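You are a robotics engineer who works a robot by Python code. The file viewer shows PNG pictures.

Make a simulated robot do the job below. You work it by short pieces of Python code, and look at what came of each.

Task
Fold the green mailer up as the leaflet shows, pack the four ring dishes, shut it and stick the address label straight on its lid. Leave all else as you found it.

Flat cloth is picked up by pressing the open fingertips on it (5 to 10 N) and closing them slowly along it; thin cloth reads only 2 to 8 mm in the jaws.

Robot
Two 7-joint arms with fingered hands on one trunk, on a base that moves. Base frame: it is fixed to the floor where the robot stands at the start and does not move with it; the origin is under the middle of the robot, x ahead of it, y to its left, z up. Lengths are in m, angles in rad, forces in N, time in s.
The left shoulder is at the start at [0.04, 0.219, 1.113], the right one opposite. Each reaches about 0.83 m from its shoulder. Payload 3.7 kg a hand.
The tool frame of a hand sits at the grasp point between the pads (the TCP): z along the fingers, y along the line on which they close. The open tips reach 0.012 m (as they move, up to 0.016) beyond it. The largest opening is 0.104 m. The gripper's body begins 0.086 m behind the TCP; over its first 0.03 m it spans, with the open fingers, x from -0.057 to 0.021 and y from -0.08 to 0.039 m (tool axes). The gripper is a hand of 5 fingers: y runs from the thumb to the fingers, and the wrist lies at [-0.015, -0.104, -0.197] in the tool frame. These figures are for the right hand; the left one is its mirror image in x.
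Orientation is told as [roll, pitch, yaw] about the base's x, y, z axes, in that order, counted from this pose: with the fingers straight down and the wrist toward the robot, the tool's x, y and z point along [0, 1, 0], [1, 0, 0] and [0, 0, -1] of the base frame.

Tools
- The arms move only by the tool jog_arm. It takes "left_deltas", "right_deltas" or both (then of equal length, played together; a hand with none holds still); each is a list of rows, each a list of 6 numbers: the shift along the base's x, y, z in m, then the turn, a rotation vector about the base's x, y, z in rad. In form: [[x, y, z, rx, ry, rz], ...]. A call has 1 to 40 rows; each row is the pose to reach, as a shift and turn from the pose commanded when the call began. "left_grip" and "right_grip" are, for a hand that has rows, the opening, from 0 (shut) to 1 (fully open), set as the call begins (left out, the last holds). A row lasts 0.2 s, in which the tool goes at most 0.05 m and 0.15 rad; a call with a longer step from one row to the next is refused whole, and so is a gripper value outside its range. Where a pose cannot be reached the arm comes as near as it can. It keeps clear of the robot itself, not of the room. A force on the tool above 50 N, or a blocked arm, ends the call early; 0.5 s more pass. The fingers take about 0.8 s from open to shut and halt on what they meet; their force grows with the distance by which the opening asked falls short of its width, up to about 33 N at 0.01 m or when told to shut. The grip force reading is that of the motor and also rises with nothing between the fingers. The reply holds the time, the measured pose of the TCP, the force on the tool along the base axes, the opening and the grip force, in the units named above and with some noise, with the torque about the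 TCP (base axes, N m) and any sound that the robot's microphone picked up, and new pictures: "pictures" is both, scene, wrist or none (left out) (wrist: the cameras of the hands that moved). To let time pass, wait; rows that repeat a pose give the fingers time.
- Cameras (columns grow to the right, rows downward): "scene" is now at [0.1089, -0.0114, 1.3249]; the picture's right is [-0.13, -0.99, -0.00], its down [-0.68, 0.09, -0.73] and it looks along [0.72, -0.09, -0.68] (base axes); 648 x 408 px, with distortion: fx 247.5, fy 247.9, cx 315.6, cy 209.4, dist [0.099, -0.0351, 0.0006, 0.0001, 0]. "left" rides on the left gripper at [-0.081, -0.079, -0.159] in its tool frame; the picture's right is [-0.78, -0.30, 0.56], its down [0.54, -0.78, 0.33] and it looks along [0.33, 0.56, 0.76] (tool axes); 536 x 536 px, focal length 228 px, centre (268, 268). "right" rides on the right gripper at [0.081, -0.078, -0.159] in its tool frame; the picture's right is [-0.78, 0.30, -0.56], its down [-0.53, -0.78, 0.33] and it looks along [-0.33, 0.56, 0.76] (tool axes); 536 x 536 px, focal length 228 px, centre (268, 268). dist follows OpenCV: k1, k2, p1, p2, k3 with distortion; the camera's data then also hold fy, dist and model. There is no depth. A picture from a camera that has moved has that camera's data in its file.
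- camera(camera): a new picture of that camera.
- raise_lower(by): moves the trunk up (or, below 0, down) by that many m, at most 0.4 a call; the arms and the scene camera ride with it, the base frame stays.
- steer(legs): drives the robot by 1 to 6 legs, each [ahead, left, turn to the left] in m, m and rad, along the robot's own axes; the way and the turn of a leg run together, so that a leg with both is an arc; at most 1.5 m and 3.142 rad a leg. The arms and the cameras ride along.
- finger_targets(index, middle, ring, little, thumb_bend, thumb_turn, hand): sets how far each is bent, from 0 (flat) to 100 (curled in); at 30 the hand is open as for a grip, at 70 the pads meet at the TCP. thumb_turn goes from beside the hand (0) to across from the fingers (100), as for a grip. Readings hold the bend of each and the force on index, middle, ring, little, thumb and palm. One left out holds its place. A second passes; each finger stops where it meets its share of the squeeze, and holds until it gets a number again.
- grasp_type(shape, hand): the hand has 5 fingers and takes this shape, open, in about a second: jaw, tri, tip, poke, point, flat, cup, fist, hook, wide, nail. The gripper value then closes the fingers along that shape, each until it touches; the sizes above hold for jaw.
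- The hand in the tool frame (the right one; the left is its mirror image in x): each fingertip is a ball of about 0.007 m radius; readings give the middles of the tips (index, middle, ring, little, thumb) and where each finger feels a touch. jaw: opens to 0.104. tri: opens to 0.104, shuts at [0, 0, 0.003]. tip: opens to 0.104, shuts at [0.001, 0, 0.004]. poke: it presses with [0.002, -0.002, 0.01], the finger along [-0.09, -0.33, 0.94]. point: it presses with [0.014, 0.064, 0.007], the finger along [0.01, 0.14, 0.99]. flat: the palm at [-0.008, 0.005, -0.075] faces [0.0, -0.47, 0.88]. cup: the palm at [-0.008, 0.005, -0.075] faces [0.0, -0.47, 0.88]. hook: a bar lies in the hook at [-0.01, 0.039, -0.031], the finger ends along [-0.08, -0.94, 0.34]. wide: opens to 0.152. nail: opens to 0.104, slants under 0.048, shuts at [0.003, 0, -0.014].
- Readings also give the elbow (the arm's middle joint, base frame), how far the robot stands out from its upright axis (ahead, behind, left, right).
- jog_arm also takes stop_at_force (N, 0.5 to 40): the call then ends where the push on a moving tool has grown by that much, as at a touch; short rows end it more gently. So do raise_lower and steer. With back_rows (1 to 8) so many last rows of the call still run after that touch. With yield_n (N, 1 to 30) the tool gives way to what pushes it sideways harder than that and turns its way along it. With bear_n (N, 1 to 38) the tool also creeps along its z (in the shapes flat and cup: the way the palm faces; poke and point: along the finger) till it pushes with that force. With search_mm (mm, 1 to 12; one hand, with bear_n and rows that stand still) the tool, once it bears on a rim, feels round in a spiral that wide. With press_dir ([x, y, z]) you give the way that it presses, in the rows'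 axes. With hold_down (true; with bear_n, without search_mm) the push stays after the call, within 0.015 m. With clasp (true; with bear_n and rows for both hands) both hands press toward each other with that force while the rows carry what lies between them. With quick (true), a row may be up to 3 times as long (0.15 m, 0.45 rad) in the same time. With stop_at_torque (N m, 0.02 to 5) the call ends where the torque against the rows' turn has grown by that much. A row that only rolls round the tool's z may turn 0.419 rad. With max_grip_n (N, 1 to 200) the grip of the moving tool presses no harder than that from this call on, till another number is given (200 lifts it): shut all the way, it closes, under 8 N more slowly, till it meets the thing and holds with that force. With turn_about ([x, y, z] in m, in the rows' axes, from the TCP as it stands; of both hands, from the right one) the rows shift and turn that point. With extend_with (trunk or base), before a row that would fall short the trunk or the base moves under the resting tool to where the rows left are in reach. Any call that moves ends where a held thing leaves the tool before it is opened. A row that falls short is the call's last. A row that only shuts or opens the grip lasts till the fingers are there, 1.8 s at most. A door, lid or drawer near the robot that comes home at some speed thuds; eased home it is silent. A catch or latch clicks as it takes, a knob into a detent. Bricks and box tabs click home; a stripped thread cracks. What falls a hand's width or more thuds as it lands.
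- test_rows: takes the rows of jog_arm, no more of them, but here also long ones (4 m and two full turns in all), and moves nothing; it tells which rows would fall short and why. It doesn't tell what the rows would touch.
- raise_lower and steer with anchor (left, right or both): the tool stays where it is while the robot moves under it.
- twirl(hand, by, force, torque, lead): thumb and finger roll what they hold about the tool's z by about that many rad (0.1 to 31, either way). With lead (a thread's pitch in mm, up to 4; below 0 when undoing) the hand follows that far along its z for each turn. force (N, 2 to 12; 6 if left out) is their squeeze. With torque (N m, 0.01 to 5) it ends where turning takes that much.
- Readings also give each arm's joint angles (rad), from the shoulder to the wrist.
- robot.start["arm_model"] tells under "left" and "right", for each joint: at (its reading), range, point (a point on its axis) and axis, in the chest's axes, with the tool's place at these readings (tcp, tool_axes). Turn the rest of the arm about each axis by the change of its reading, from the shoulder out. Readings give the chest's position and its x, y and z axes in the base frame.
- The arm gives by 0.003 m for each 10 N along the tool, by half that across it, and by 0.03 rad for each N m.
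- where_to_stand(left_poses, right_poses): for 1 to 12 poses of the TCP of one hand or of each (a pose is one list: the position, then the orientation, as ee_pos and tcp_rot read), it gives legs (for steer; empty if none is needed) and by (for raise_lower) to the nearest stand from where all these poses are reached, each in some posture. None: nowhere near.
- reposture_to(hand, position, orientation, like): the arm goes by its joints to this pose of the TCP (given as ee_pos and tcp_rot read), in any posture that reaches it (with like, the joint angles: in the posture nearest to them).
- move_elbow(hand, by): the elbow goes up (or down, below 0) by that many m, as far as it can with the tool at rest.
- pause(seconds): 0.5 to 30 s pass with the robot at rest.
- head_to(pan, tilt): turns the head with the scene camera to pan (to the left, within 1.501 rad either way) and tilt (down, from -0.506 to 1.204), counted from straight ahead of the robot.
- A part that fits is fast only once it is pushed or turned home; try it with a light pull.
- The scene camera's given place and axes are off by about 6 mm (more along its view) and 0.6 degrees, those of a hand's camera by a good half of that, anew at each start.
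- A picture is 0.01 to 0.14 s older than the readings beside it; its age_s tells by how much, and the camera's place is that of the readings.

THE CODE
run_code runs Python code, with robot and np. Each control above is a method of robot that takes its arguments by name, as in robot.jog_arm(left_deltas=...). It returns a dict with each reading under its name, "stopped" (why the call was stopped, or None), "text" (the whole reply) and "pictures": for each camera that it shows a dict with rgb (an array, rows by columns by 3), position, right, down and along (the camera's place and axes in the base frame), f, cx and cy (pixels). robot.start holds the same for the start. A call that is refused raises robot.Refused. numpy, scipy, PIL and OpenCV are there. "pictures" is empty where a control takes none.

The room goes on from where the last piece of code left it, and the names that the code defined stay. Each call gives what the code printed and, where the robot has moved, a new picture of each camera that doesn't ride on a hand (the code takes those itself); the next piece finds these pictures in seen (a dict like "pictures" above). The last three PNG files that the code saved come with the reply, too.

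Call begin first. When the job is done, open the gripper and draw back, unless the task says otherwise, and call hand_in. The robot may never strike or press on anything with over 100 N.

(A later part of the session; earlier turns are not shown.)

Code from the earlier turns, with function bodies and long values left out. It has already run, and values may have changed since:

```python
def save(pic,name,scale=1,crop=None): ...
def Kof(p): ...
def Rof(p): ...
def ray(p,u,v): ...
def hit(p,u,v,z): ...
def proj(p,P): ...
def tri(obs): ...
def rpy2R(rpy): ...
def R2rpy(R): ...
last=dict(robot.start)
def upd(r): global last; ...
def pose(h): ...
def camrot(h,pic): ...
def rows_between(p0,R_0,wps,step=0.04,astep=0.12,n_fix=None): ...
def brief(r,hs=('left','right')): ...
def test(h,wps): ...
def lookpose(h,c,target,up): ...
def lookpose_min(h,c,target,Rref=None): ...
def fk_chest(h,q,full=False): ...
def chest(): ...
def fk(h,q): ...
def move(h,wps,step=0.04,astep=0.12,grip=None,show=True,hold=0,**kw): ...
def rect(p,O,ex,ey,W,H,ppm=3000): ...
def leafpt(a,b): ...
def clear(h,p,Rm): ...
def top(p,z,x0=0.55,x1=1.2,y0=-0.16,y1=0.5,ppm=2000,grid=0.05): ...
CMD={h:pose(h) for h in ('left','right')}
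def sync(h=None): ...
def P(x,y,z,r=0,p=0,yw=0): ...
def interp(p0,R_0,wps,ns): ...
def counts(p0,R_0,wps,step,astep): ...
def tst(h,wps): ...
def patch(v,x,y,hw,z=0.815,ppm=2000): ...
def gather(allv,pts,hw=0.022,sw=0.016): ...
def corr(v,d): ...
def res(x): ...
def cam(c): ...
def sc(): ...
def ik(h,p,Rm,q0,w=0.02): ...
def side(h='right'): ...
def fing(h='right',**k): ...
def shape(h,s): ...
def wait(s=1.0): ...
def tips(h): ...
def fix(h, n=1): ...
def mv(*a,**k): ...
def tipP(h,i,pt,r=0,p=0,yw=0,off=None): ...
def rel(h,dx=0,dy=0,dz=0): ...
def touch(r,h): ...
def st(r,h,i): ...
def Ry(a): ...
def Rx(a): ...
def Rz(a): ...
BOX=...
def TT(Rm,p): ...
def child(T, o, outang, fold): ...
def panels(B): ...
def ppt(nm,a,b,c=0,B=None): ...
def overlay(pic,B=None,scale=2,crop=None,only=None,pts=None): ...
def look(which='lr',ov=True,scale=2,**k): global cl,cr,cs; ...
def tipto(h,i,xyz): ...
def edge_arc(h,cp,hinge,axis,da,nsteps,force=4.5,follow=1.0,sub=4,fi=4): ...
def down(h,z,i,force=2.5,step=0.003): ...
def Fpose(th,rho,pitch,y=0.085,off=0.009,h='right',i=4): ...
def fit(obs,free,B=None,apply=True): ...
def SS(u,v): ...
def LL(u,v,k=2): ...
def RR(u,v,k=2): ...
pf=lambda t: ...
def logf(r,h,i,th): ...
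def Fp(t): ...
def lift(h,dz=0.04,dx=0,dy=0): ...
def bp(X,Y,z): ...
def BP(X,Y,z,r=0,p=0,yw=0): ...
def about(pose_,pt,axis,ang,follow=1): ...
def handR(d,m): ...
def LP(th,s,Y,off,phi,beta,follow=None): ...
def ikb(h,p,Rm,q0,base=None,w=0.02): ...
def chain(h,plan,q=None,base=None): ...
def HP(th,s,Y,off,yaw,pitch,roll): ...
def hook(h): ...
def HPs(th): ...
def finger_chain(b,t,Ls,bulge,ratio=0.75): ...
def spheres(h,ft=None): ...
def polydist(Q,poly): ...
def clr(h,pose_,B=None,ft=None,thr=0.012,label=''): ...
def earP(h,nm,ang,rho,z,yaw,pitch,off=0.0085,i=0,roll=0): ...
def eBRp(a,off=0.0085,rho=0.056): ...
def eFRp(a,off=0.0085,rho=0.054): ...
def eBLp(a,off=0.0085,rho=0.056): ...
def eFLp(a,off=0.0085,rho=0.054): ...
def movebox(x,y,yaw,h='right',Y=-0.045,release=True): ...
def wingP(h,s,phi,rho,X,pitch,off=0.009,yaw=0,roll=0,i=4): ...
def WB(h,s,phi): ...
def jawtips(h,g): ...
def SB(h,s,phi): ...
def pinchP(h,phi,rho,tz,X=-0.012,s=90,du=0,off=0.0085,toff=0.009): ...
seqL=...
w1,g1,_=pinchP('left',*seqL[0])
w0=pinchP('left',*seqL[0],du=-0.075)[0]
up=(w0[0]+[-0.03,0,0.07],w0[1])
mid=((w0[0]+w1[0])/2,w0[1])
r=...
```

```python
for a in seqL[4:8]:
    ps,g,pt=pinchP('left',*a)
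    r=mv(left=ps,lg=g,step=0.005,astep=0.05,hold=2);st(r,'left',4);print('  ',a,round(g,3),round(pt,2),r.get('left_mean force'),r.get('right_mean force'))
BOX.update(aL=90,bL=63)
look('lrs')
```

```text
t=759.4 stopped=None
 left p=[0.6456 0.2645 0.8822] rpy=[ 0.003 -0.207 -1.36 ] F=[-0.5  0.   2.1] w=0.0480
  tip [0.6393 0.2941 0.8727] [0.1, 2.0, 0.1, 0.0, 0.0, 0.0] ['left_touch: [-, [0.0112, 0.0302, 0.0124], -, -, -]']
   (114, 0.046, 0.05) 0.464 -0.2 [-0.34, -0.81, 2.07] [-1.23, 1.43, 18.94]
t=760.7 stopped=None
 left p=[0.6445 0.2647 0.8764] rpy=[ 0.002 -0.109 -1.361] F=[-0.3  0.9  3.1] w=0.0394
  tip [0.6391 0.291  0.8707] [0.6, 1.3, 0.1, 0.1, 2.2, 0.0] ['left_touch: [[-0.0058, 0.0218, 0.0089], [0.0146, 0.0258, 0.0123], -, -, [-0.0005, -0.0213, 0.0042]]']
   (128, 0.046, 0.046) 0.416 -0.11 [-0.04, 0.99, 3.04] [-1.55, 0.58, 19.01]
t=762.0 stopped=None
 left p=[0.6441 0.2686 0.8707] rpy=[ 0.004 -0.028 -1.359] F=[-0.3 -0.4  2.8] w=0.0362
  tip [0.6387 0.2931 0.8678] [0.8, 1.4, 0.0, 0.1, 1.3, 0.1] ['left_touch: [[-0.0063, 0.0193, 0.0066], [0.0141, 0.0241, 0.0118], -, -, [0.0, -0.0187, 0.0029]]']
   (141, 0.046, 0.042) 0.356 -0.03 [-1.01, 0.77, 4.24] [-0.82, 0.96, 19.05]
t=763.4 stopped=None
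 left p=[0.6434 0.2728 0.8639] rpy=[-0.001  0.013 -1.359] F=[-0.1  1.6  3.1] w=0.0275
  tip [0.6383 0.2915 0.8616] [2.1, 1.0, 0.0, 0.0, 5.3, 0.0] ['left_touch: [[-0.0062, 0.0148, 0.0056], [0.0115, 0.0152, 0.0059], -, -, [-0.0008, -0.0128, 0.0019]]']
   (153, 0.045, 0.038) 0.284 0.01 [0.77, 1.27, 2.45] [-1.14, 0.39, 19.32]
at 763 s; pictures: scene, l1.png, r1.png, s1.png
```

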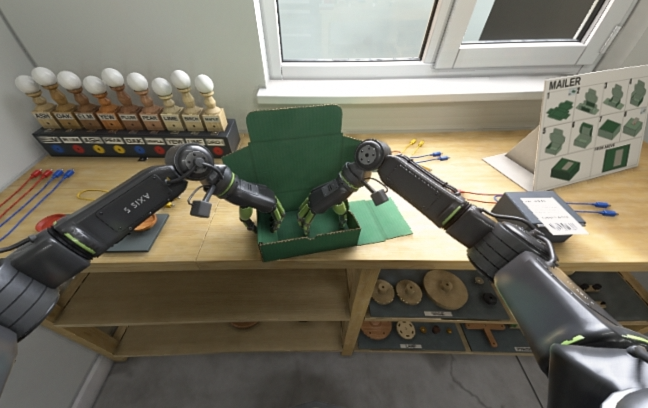

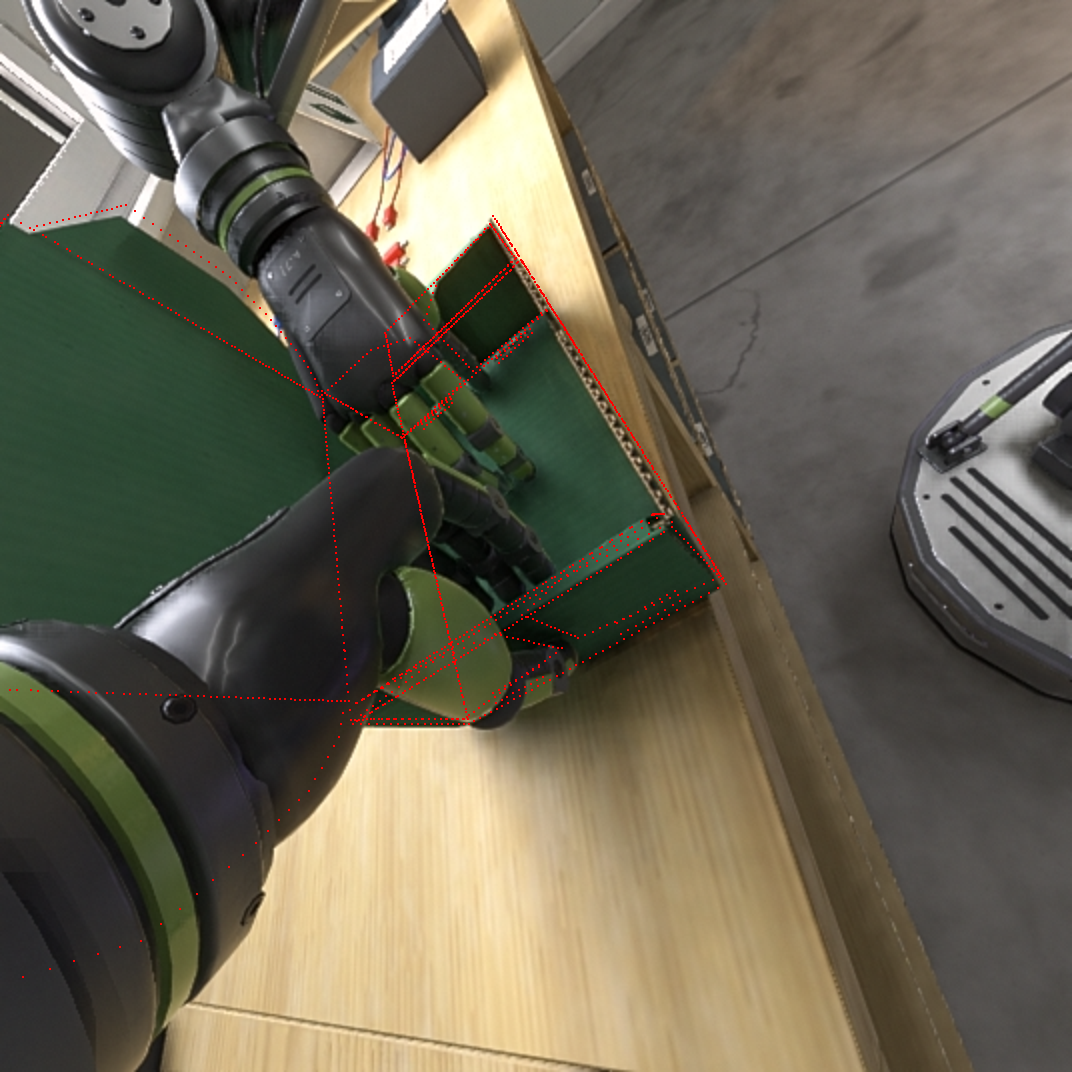

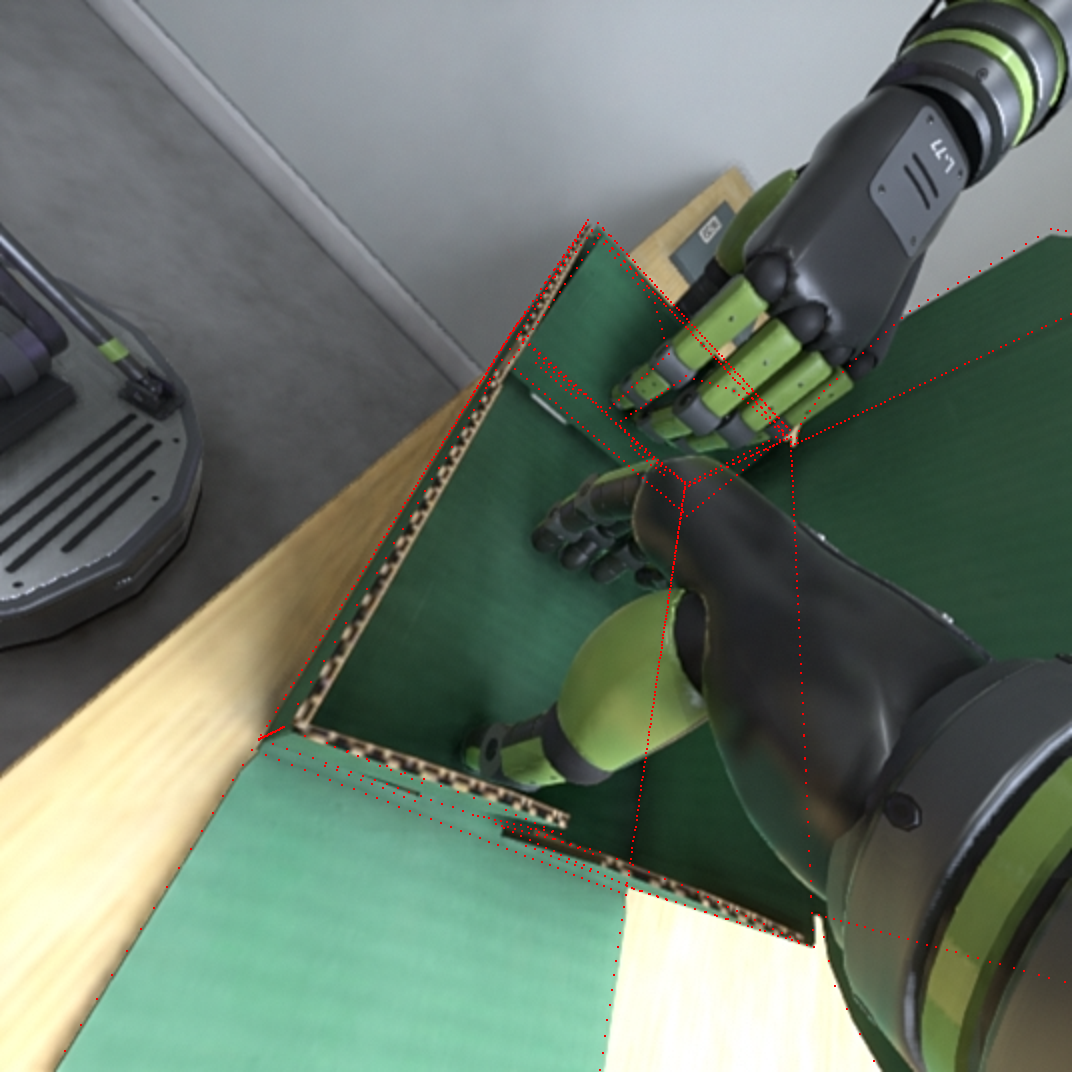

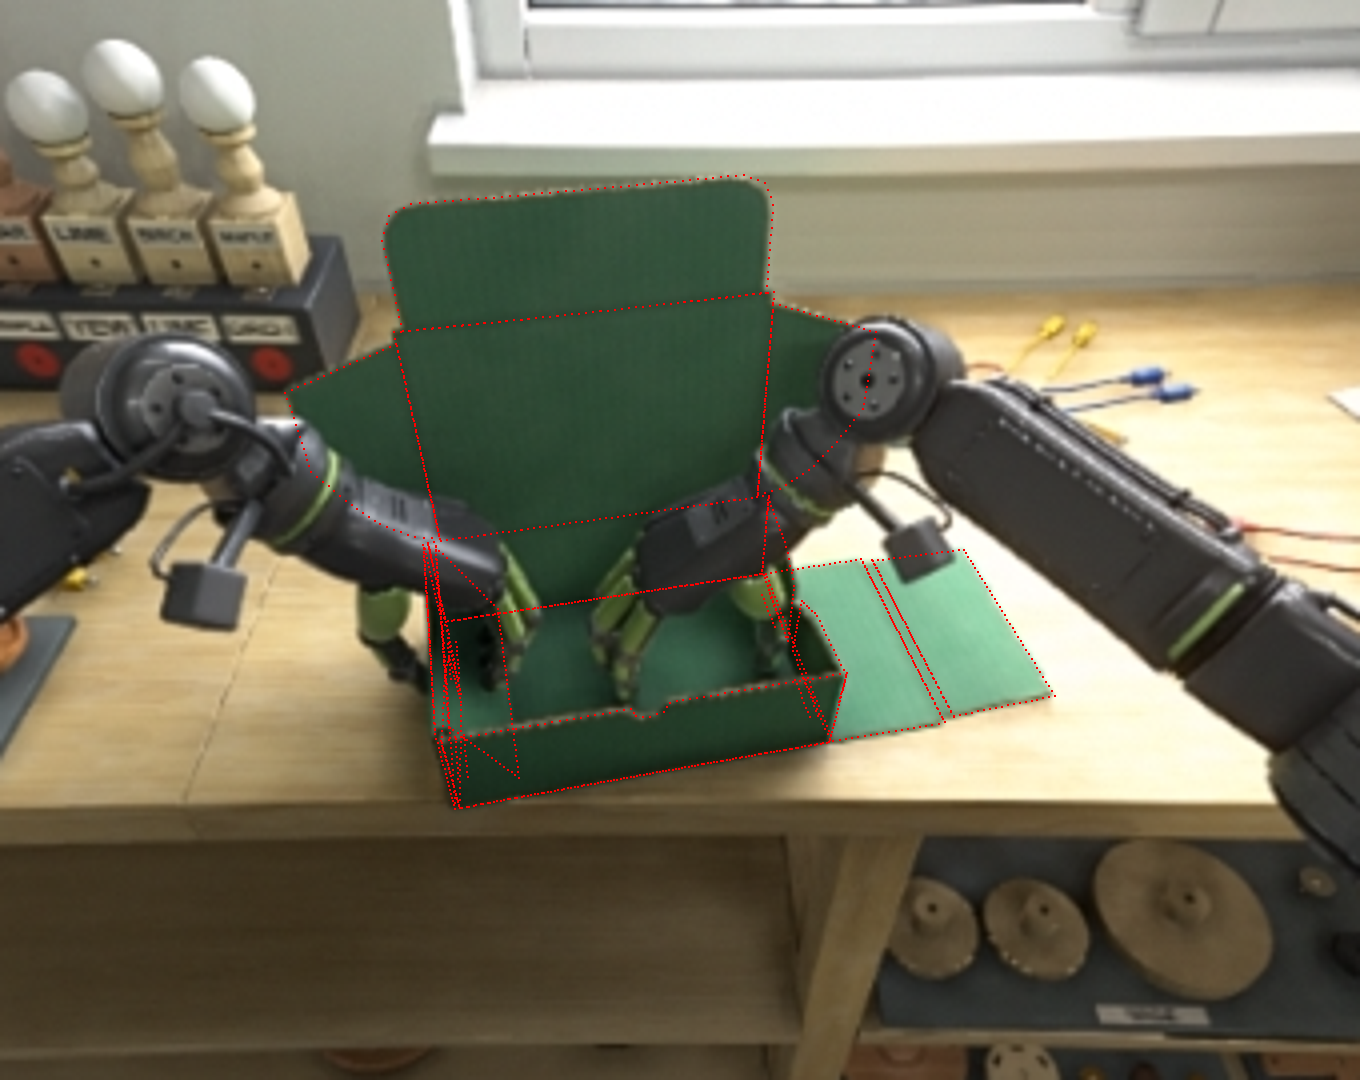

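```python
for a in seqL[8:]:
    ps,g,pt=pinchP('left',*a)
    r=mv(left=ps,lg=g,step=0.004,astep=0.05,hold=3);st(r,'left',4);print('  ',a,round(g,3),round(pt,2),r.get('left_mean force'),r.get('right_mean force'))
    print([l for l in r['text'].split('\n') if 'sound' in l.lower() or 'click' in l.lower() or 'heard' in l.lower()])
BOX.update(aL=90,bL=90,F=89.5,B=89.5)
look('lrs')
```

```text
t=764.9 stopped=None
 left p=[0.6431 0.2753 0.8632] rpy=[ 0.005  0.019 -1.36 ] F=[0.2 0.5 5. ] w=0.0220
  tip [0.6393 0.2921 0.861 ] [2.1, 0.9, 0.2, 0.1, 2.7, 0.0] ['left_touch: [[-0.0066, 0.0121, 0.0059], [0.0108, 0.012, 0.0058], -, -, [-0.0008, -0.0119, 0.002]]']
   (163, 0.044, 0.035) 0.216 0.02 [0.06, 2.45, 5.21] [-1.01, 1.03, 18.85]
[]
t=766.2 stopped=None
 left p=[0.6424 0.2774 0.8616] rpy=[ 0.005  0.017 -1.362] F=[-0.1 -0.3  5.8] w=0.0196
  tip [0.6397 0.2907 0.8599] [8.4, 4.3, 1.6, 0.0, 13.0, 0.0] ['left_touch: [[-0.0054, 0.0128, 0.0061], [0.0108, 0.0122, 0.0056], [0.0267, 0.011, 0.0014], -, [-0.0004, -0.0098, 0.0019]]']
   (172, 0.043, 0.033) 0.153 0.02 [0.48, -0.26, 6.16] [-1.1, 0.92, 18.89]
[]
t=767.5 stopped=None
 left p=[0.6419 0.2778 0.862 ] rpy=[ 0.002  0.035 -1.361] F=[ 0.6 -4.1  6.7] w=0.0172
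  tip [0.6392 0.2911 0.8606] [15.1, 8.6, 3.8, 0.1, 22.4, 0.0] ['left_touch: [[-0.0061, 0.0128, 0.005], [0.0132, 0.0125, 0.0075], [0.0273, 0.0117, 0.002], -, [0.0001, -0.0085, 0.0009]]']
   (180, 0.042, 0.033) 0.096 0.05 [0.9, -3.82, 5.87] [-1.19, 1.95, 18.62]
[]
at 767 s; pictures: scene, l1.png, r1.png, s1.png
```

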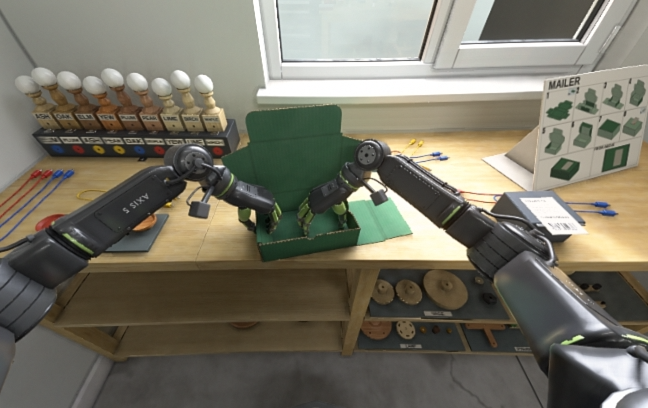

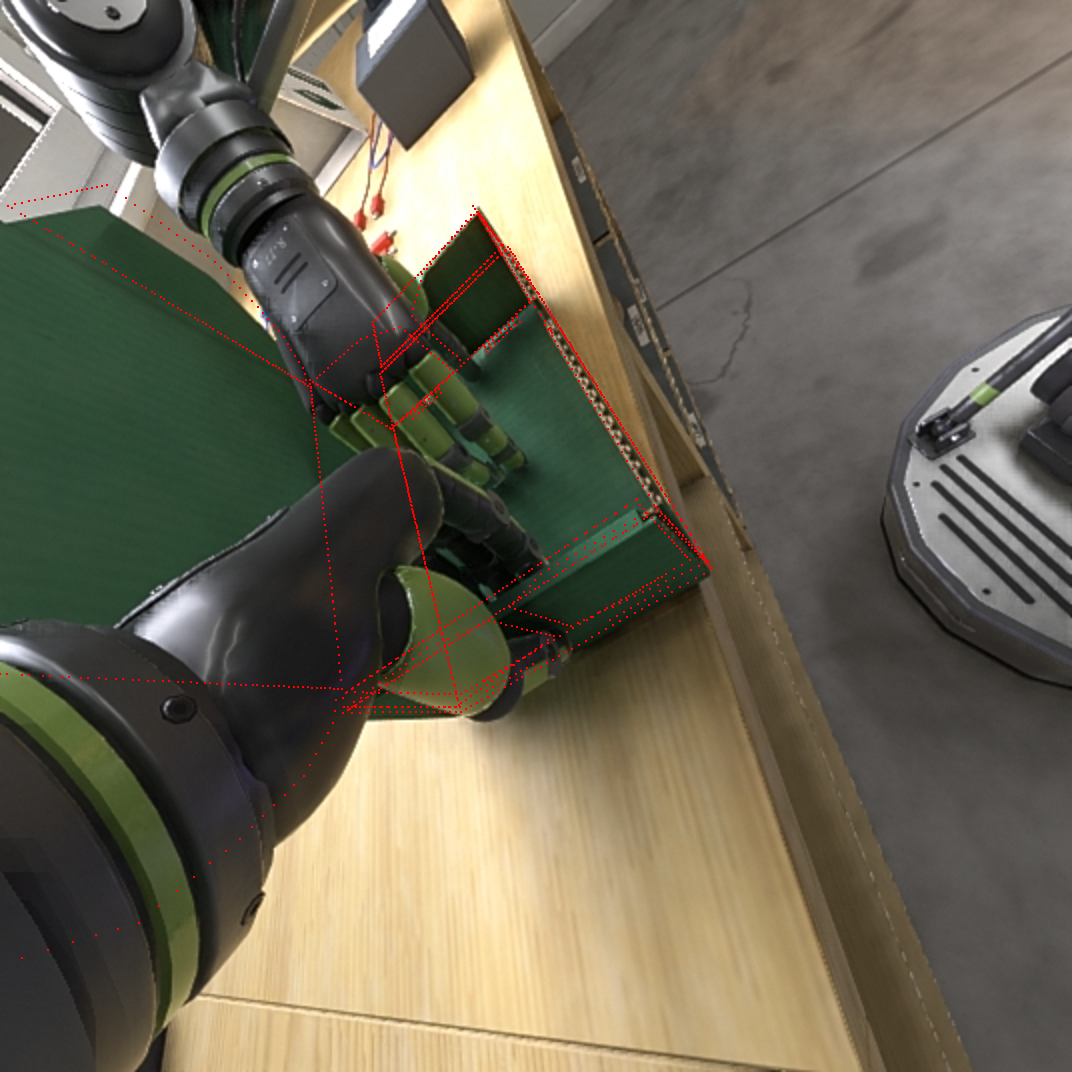

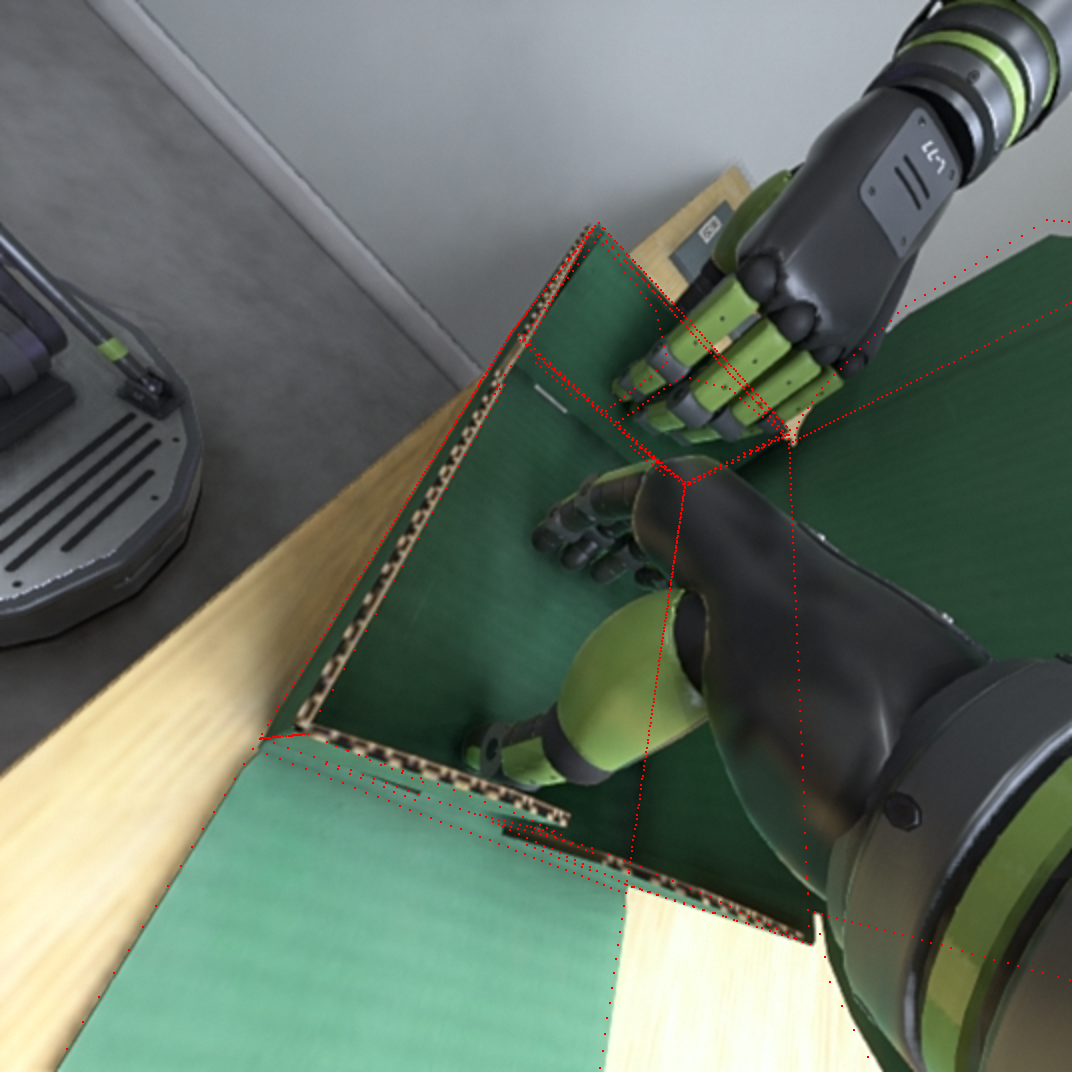

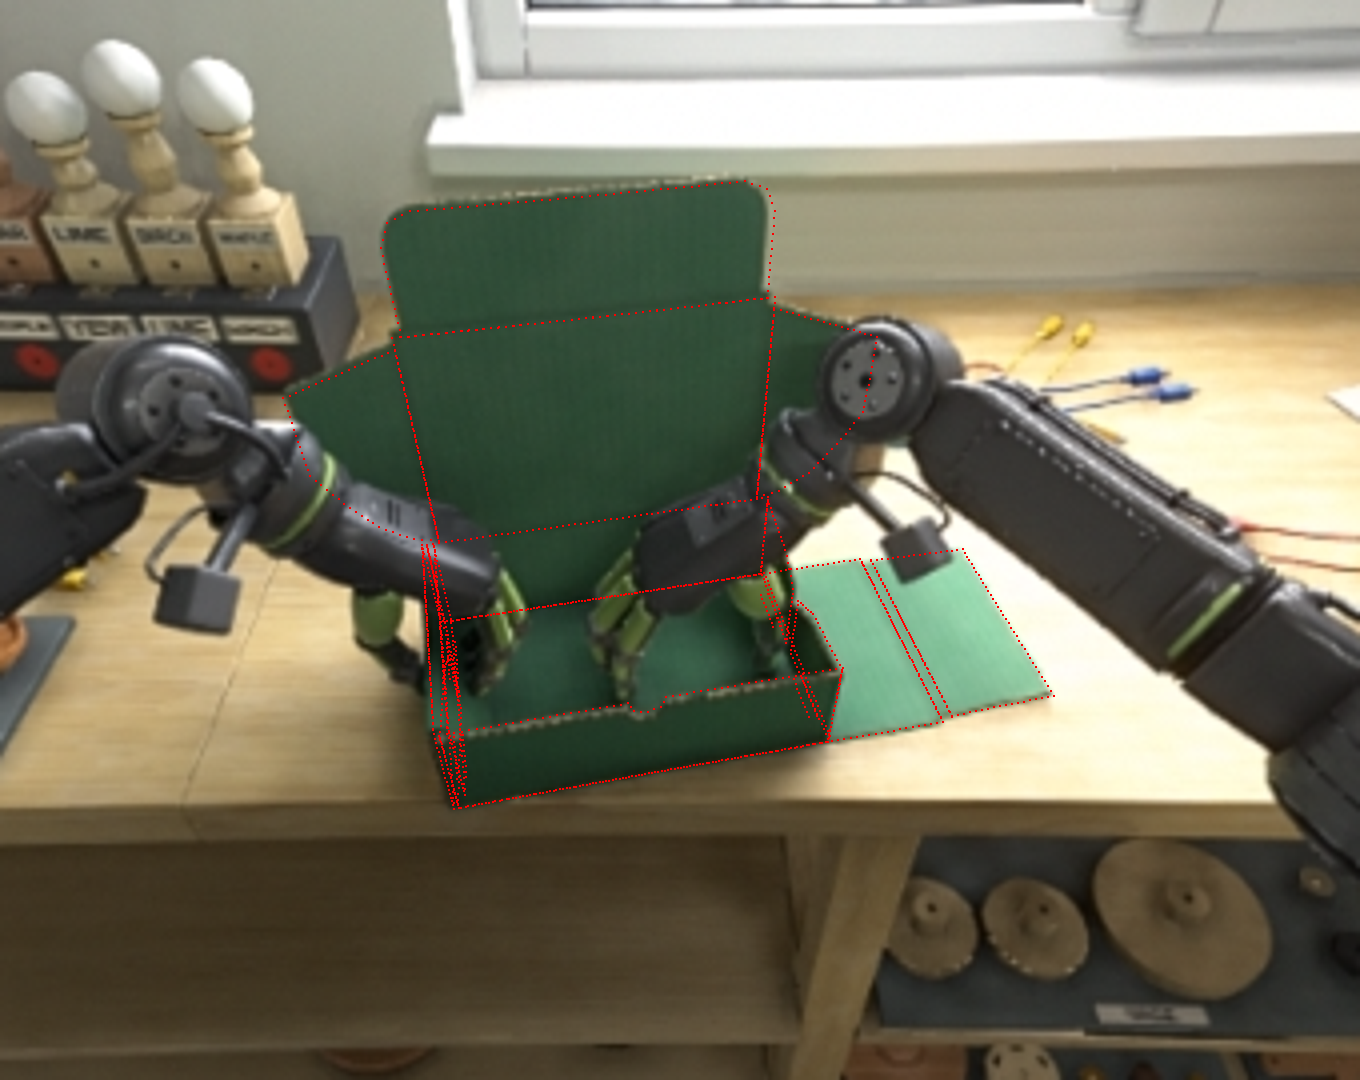

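```python
save(cr,'a.png',scale=6,crop=(230,95,420,270))
save(cl,'b.png',scale=8,crop=(250,220,380,340))
fit([RR(512,370)+('bL',0.0705,0.074)],['aL','bL'],apply=False)
for k,(T,poly) in panels(BOX).items():
    if k.endswith('L'): print(k,np.round(poly,4).tolist())
```

```text
{'aL': np.float64(125.822), 'bL': np.float64(-0.0005)} res [-2.3 -3.1]
eFL [[0.0, 0.003], [0.072, 0.003], [0.072, 0.055], [0.048, 0.068], [0.0, 0.071]]
eBL [[0.0, -0.003], [0.072, -0.003], [0.072, -0.055], [0.048, -0.068], [0.0, -0.071]]
dL [[0.0, -0.002], [0.015, -0.006], [0.034, -0.02], [0.05, -0.042], [0.064, -0.066], [0.064, -0.12], [0.0, -0.143]]
sL [[0.0, -0.077], [0.074, -0.077], [0.074, 0.077], [0.0, 0.077]]
aL [[0.0, -0.074], [0.0075, -0.074], [0.0075, 0.074], [0.0, 0.074]]
bL [[0.0, -0.0735], [0.0705, -0.071], [0.0705, 0.071], [0.0, 0.0735]]
at 767 s; pictures: a.png, b.png
```

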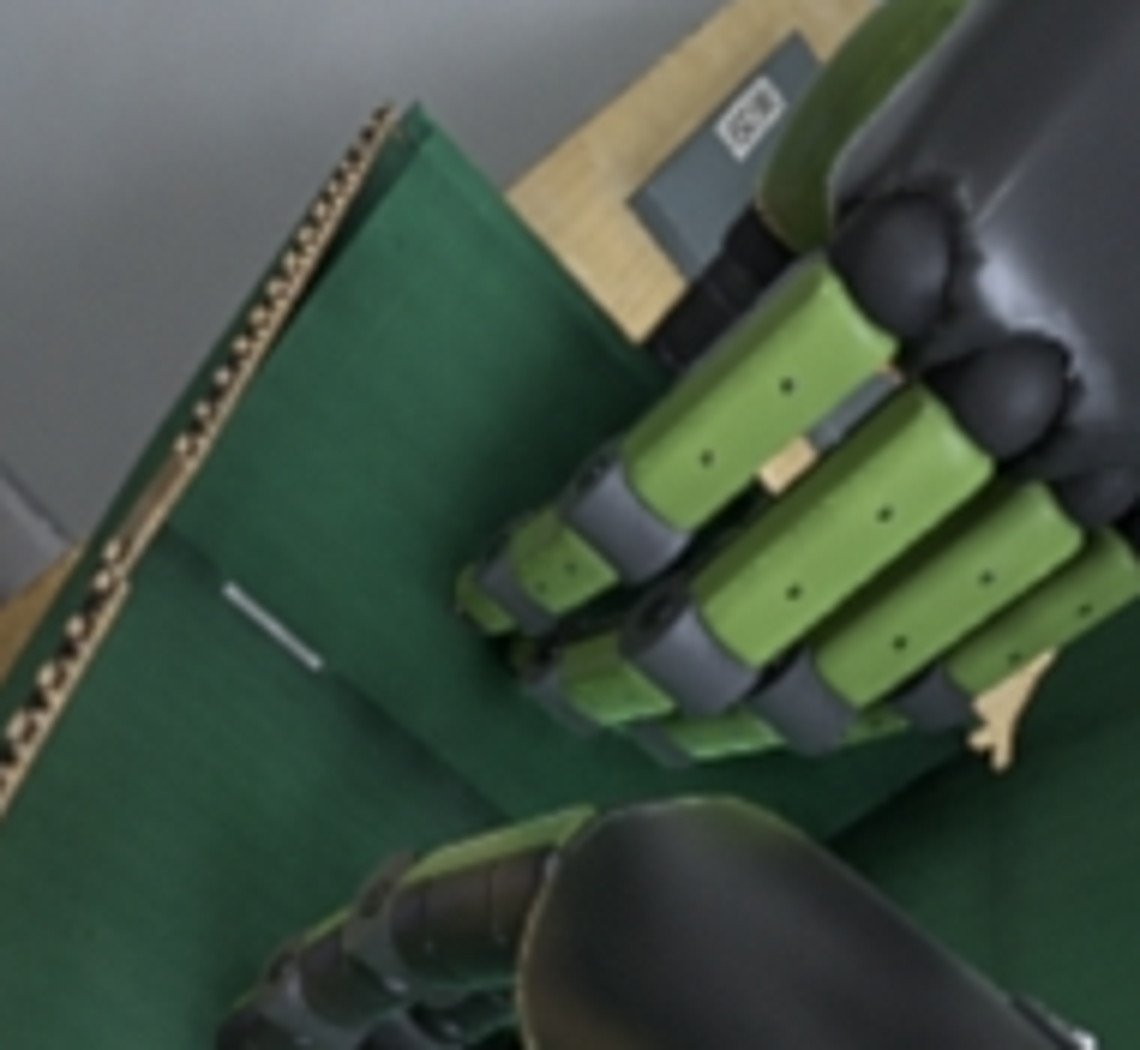

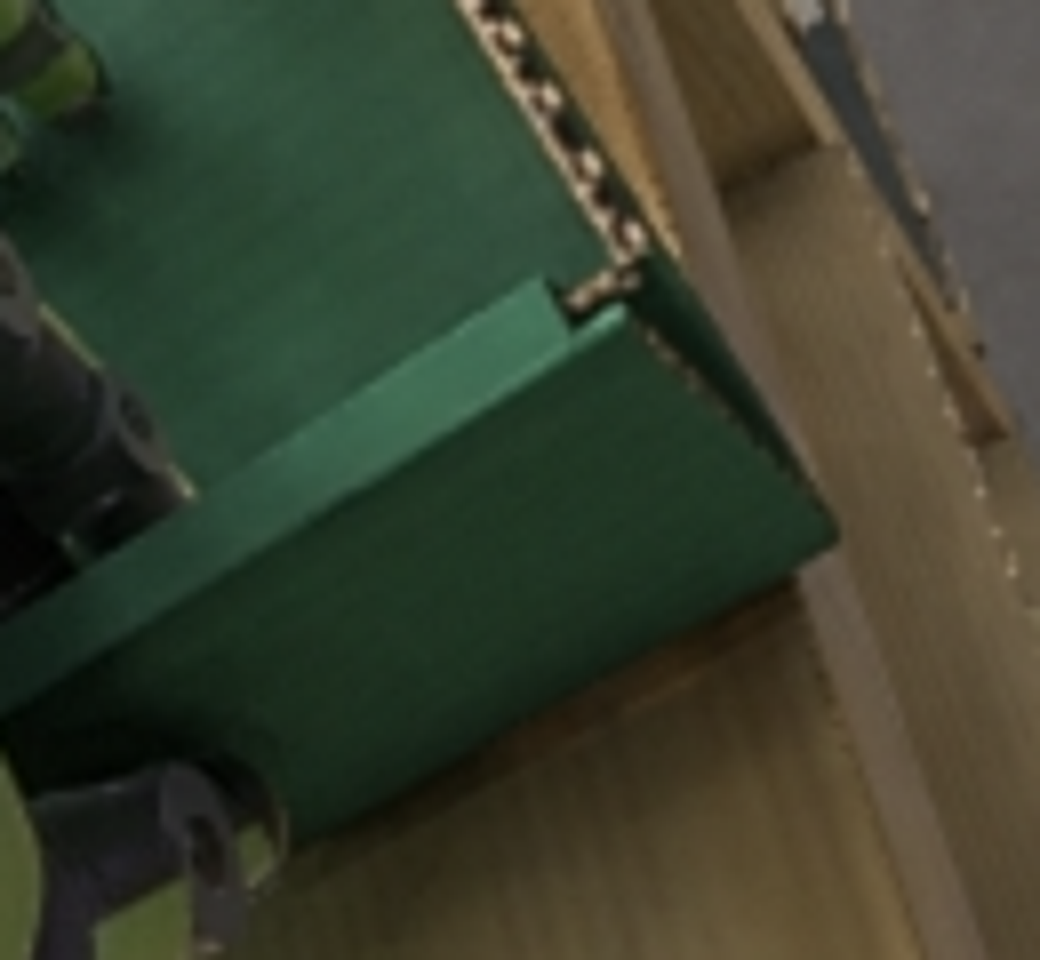

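```python
def tobox(p): return Rz(-BOX['yaw'])@(np.array(p)-np.array([BOX['x'],BOX['y'],0]))
for u,v in ((230+228/6,95+590/6),(230+320/6,95+665/6),(230+170/6,95+525/6),(230+500/6,95+810/6)):
    print([np.round(tobox(hit(cr,u,v,z)),4) for z in (0.8225,0.826,0.83)])
print([np.round(tobox(t),4) for t in tips('left')])
# strip corners by two views
for nm,(ul,vl),(ur,vr) in (('strip inner front',(250+543/8,220+278/8),(230+420/6,95+145/6)),('outer top front',(250+622/8,220+307/8),(230+415/6,95+103/6))):
    q=tri([(cl,ul,vl),(cr,ur,vr)]);print(nm,q)
    q=q[0] if isinstance(q,tuple) else q
    print(np.round(tobox(q),4))
```

```text
[array([-0.0492,  0.091 ,  0.8225]), array([-0.0501,  0.0864,  0.826 ]), array([-0.0512,  0.0813,  0.83  ])]
[array([-0.026 ,  0.0918,  0.8225]), array([-0.0274,  0.0873,  0.826 ]), array([-0.029 ,  0.0821,  0.83  ])]
[array([-0.0647,  0.0944,  0.8225]), array([-0.0653,  0.0898,  0.826 ]), array([-0.066 ,  0.0846,  0.83  ])]
[array([0.024 , 0.0942, 0.8225]), array([0.0215, 0.0896, 0.826 ]), array([0.0187, 0.0843, 0.83  ])]
[array([-0.0169,  0.0946,  0.8591]), array([-0.0001,  0.0931,  0.8583]), array([0.0158, 0.0942, 0.862 ]), array([0.0319, 0.0959, 0.8735]), array([-0.0109,  0.1239,  0.8606])]
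strip inner front (array([0.5819, 0.2676, 0.8934]), [0.0, 0.0])
[-0.0718  0.1128  0.8934]
outer top front (array([0.5764, 0.2733, 0.8944]), [0.0001, 0.0001])
[-0.076   0.1194  0.8944]
at 767 s; pictures: none, as the robot has not moved
```

```python
print(np.round(tobox(pose('left')[0]),4),np.round(tobox(CMD['left'][0]),4))
def snd(r):
    o=[l for l in r['text'].split('\n') if any(w in l.lower() for w in('sound','click','heard','thud','crack','microphone'))]
    if o: print('SOUND',o)
def LP(Y,z,pitch=0.0,X=-0.012,h='left'):
    sg=1 if h=='left' else -1
    return BP(X,sg*Y,z,0,pitch,-sg*np.pi/2)
def rep(r,h='left'):
    t=[tobox(t) for t in tips(h)];snd(r)
    print('   f',np.round(t[1],4),'th',np.round(t[4],4),r[h+'_finger forces'],'F',np.round(Rz(-BOX['yaw'])@np.array(r.get(h+'_mean force',r[h+'_contact_force'])),1),'w',r[h+'_gripper_width'])
r=mv(left=LP(0.1085,0.862,0.03),lg=0.23,step=0.004,hold=3,show=False);rep(r)
r=mv(left=LP(0.1075,0.850,0.02),lg=0.23,step=0.004,hold=2,show=False);rep(r)
r=mv(left=LP(0.1065,0.8385,0.0),lg=0.25,step=0.004,hold=2,show=False);rep(r)
look('r',ov=False)
```

```text
[-0.011   0.1103  0.862 ] [-0.012   0.1138  0.8573]
   f [-0.0002  0.0897  0.8582] th [-0.0115  0.1257  0.8601] [1.4, 0.1, 0.5, 0.1, 4.6, 0.0] F [-0.2  0.1  0.5] w 0.0255
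   f [0.0009 0.0877 0.8482] th [-0.0109  0.1262  0.8494] [0.0, 0.0, 1.6, 0.1, 1.3, 0.0] F [0.6 0.2 2.8] w 0.0236
   f [0.     0.0849 0.836 ] th [-0.0105  0.1265  0.8369] [1.0, 1.2, 0.1, 0.0, 0.3, 0.0] F [-0.2 -1.1  2.2] w 0.0247
at 772 s; pictures: scene, r1.png
```

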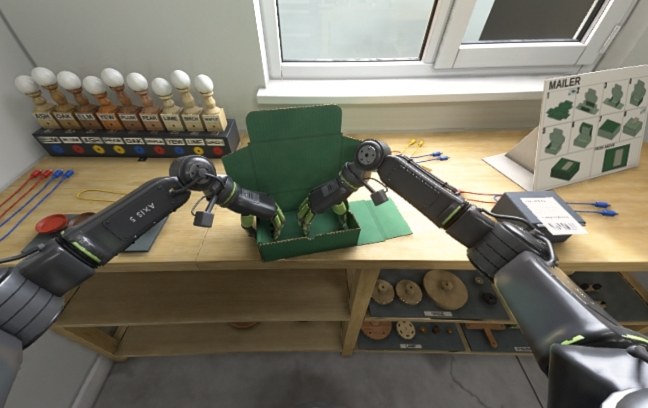

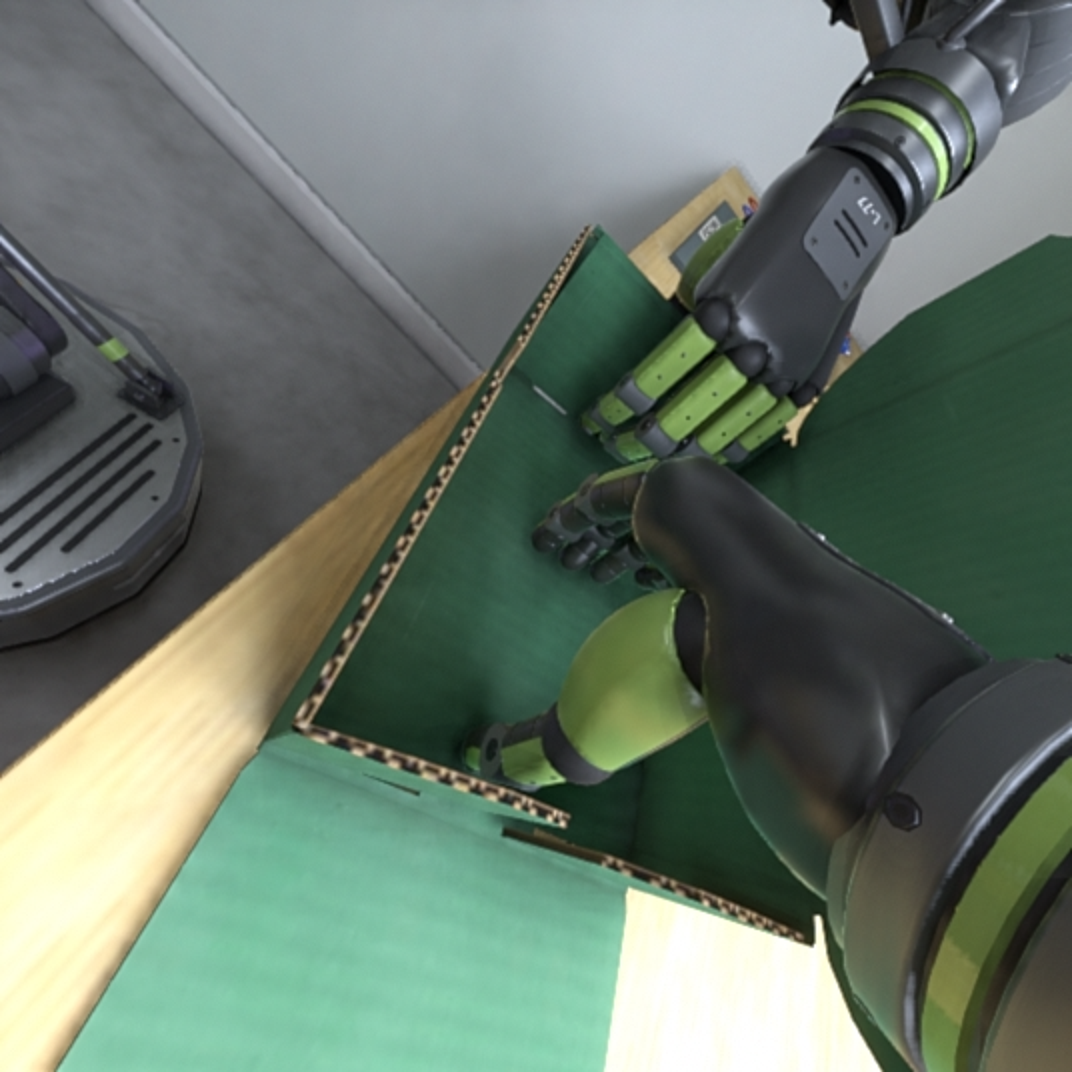

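```python
for Y,z,pt,g in ((0.108,0.8385,0.0,0.17),(0.110,0.839,-0.02,0.10),(0.112,0.8395,-0.04,0.04)):
    r=mv(left=LP(Y,z,pt),lg=g,step=0.004,hold=4,show=False);rep(r)
look('r',ov=False)
```

```text
f [0.0013 0.0927 0.8377] th [-0.0105  0.1236  0.8384] [2.4, 0.3, 1.1, 0.0, 6.2, 0.0] F [-1.   1.1  0.5] w 0.0202
   >> ['heard: click, click']
SOUND ['heard: click, click']
   f [0.0003 0.0998 0.8383] th [-0.0095  0.1218  0.8383] [2.1, 0.1, 0.4, 0.0, 6.6, 0.0] F [-0.4  5.3  0. ] w 0.0138
   >> ['heard: click, click']
SOUND ['heard: click, click']
   f [0.0013 0.1    0.8393] th [-0.0099  0.121   0.8379] [5.0, 2.4, 1.3, 2.0, 12.3, 0.0] F [-0.2  2.1 -0.1] w 0.0088
at 776 s; pictures: scene, r1.png
```

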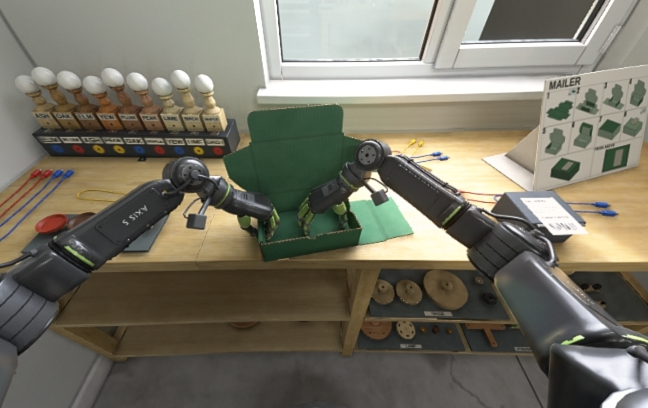

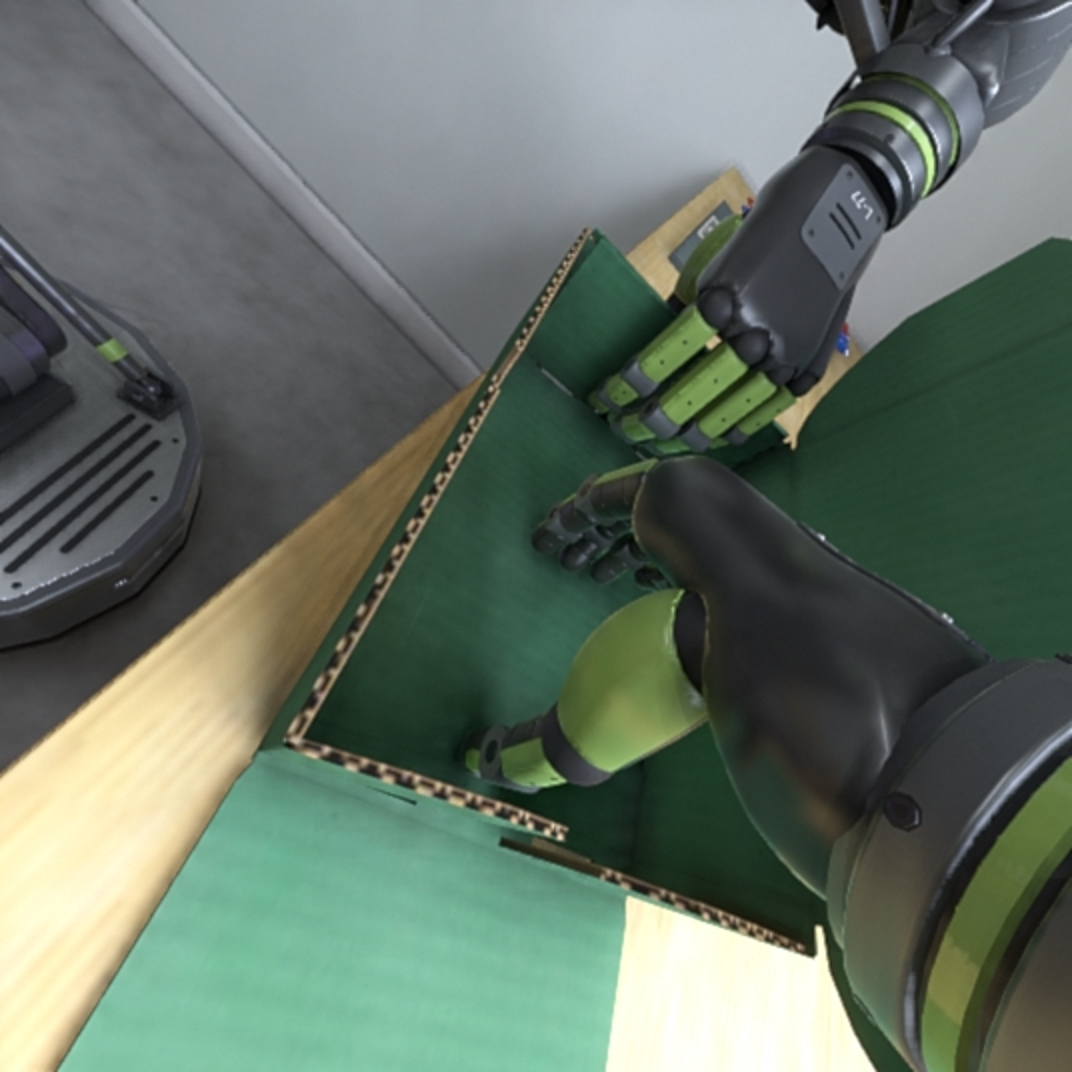

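```python
r=mv(left=LP(0.111,0.840,-0.02),lg=0.35,step=0.004,hold=4,show=False);rep(r)
r=mv(left=[LP(0.111,0.93,-0.02),LP(0.13,0.96,-0.02,X=-0.03)],step=0.015,hold=1,show=False);rep(r)
BOX['B']=88.5
look('lrs')
```

```text
f [0.0032 0.0857 0.8382] th [-0.0081  0.1379  0.8362] [0.1, 0.0, 0.0, 0.1, 0.0, 0.0] F [ 0.1  0.  -0. ] w 0.0361
   f [-0.0164  0.1036  0.9576] th [-0.0277  0.1557  0.9554] [0.1, 0.1, 0.1, 0.0, 0.0, 0.0] F [ 0.2  0.1 -0.3] w 0.0361
at 779 s; pictures: scene, l1.png, r1.png, s1.png
```

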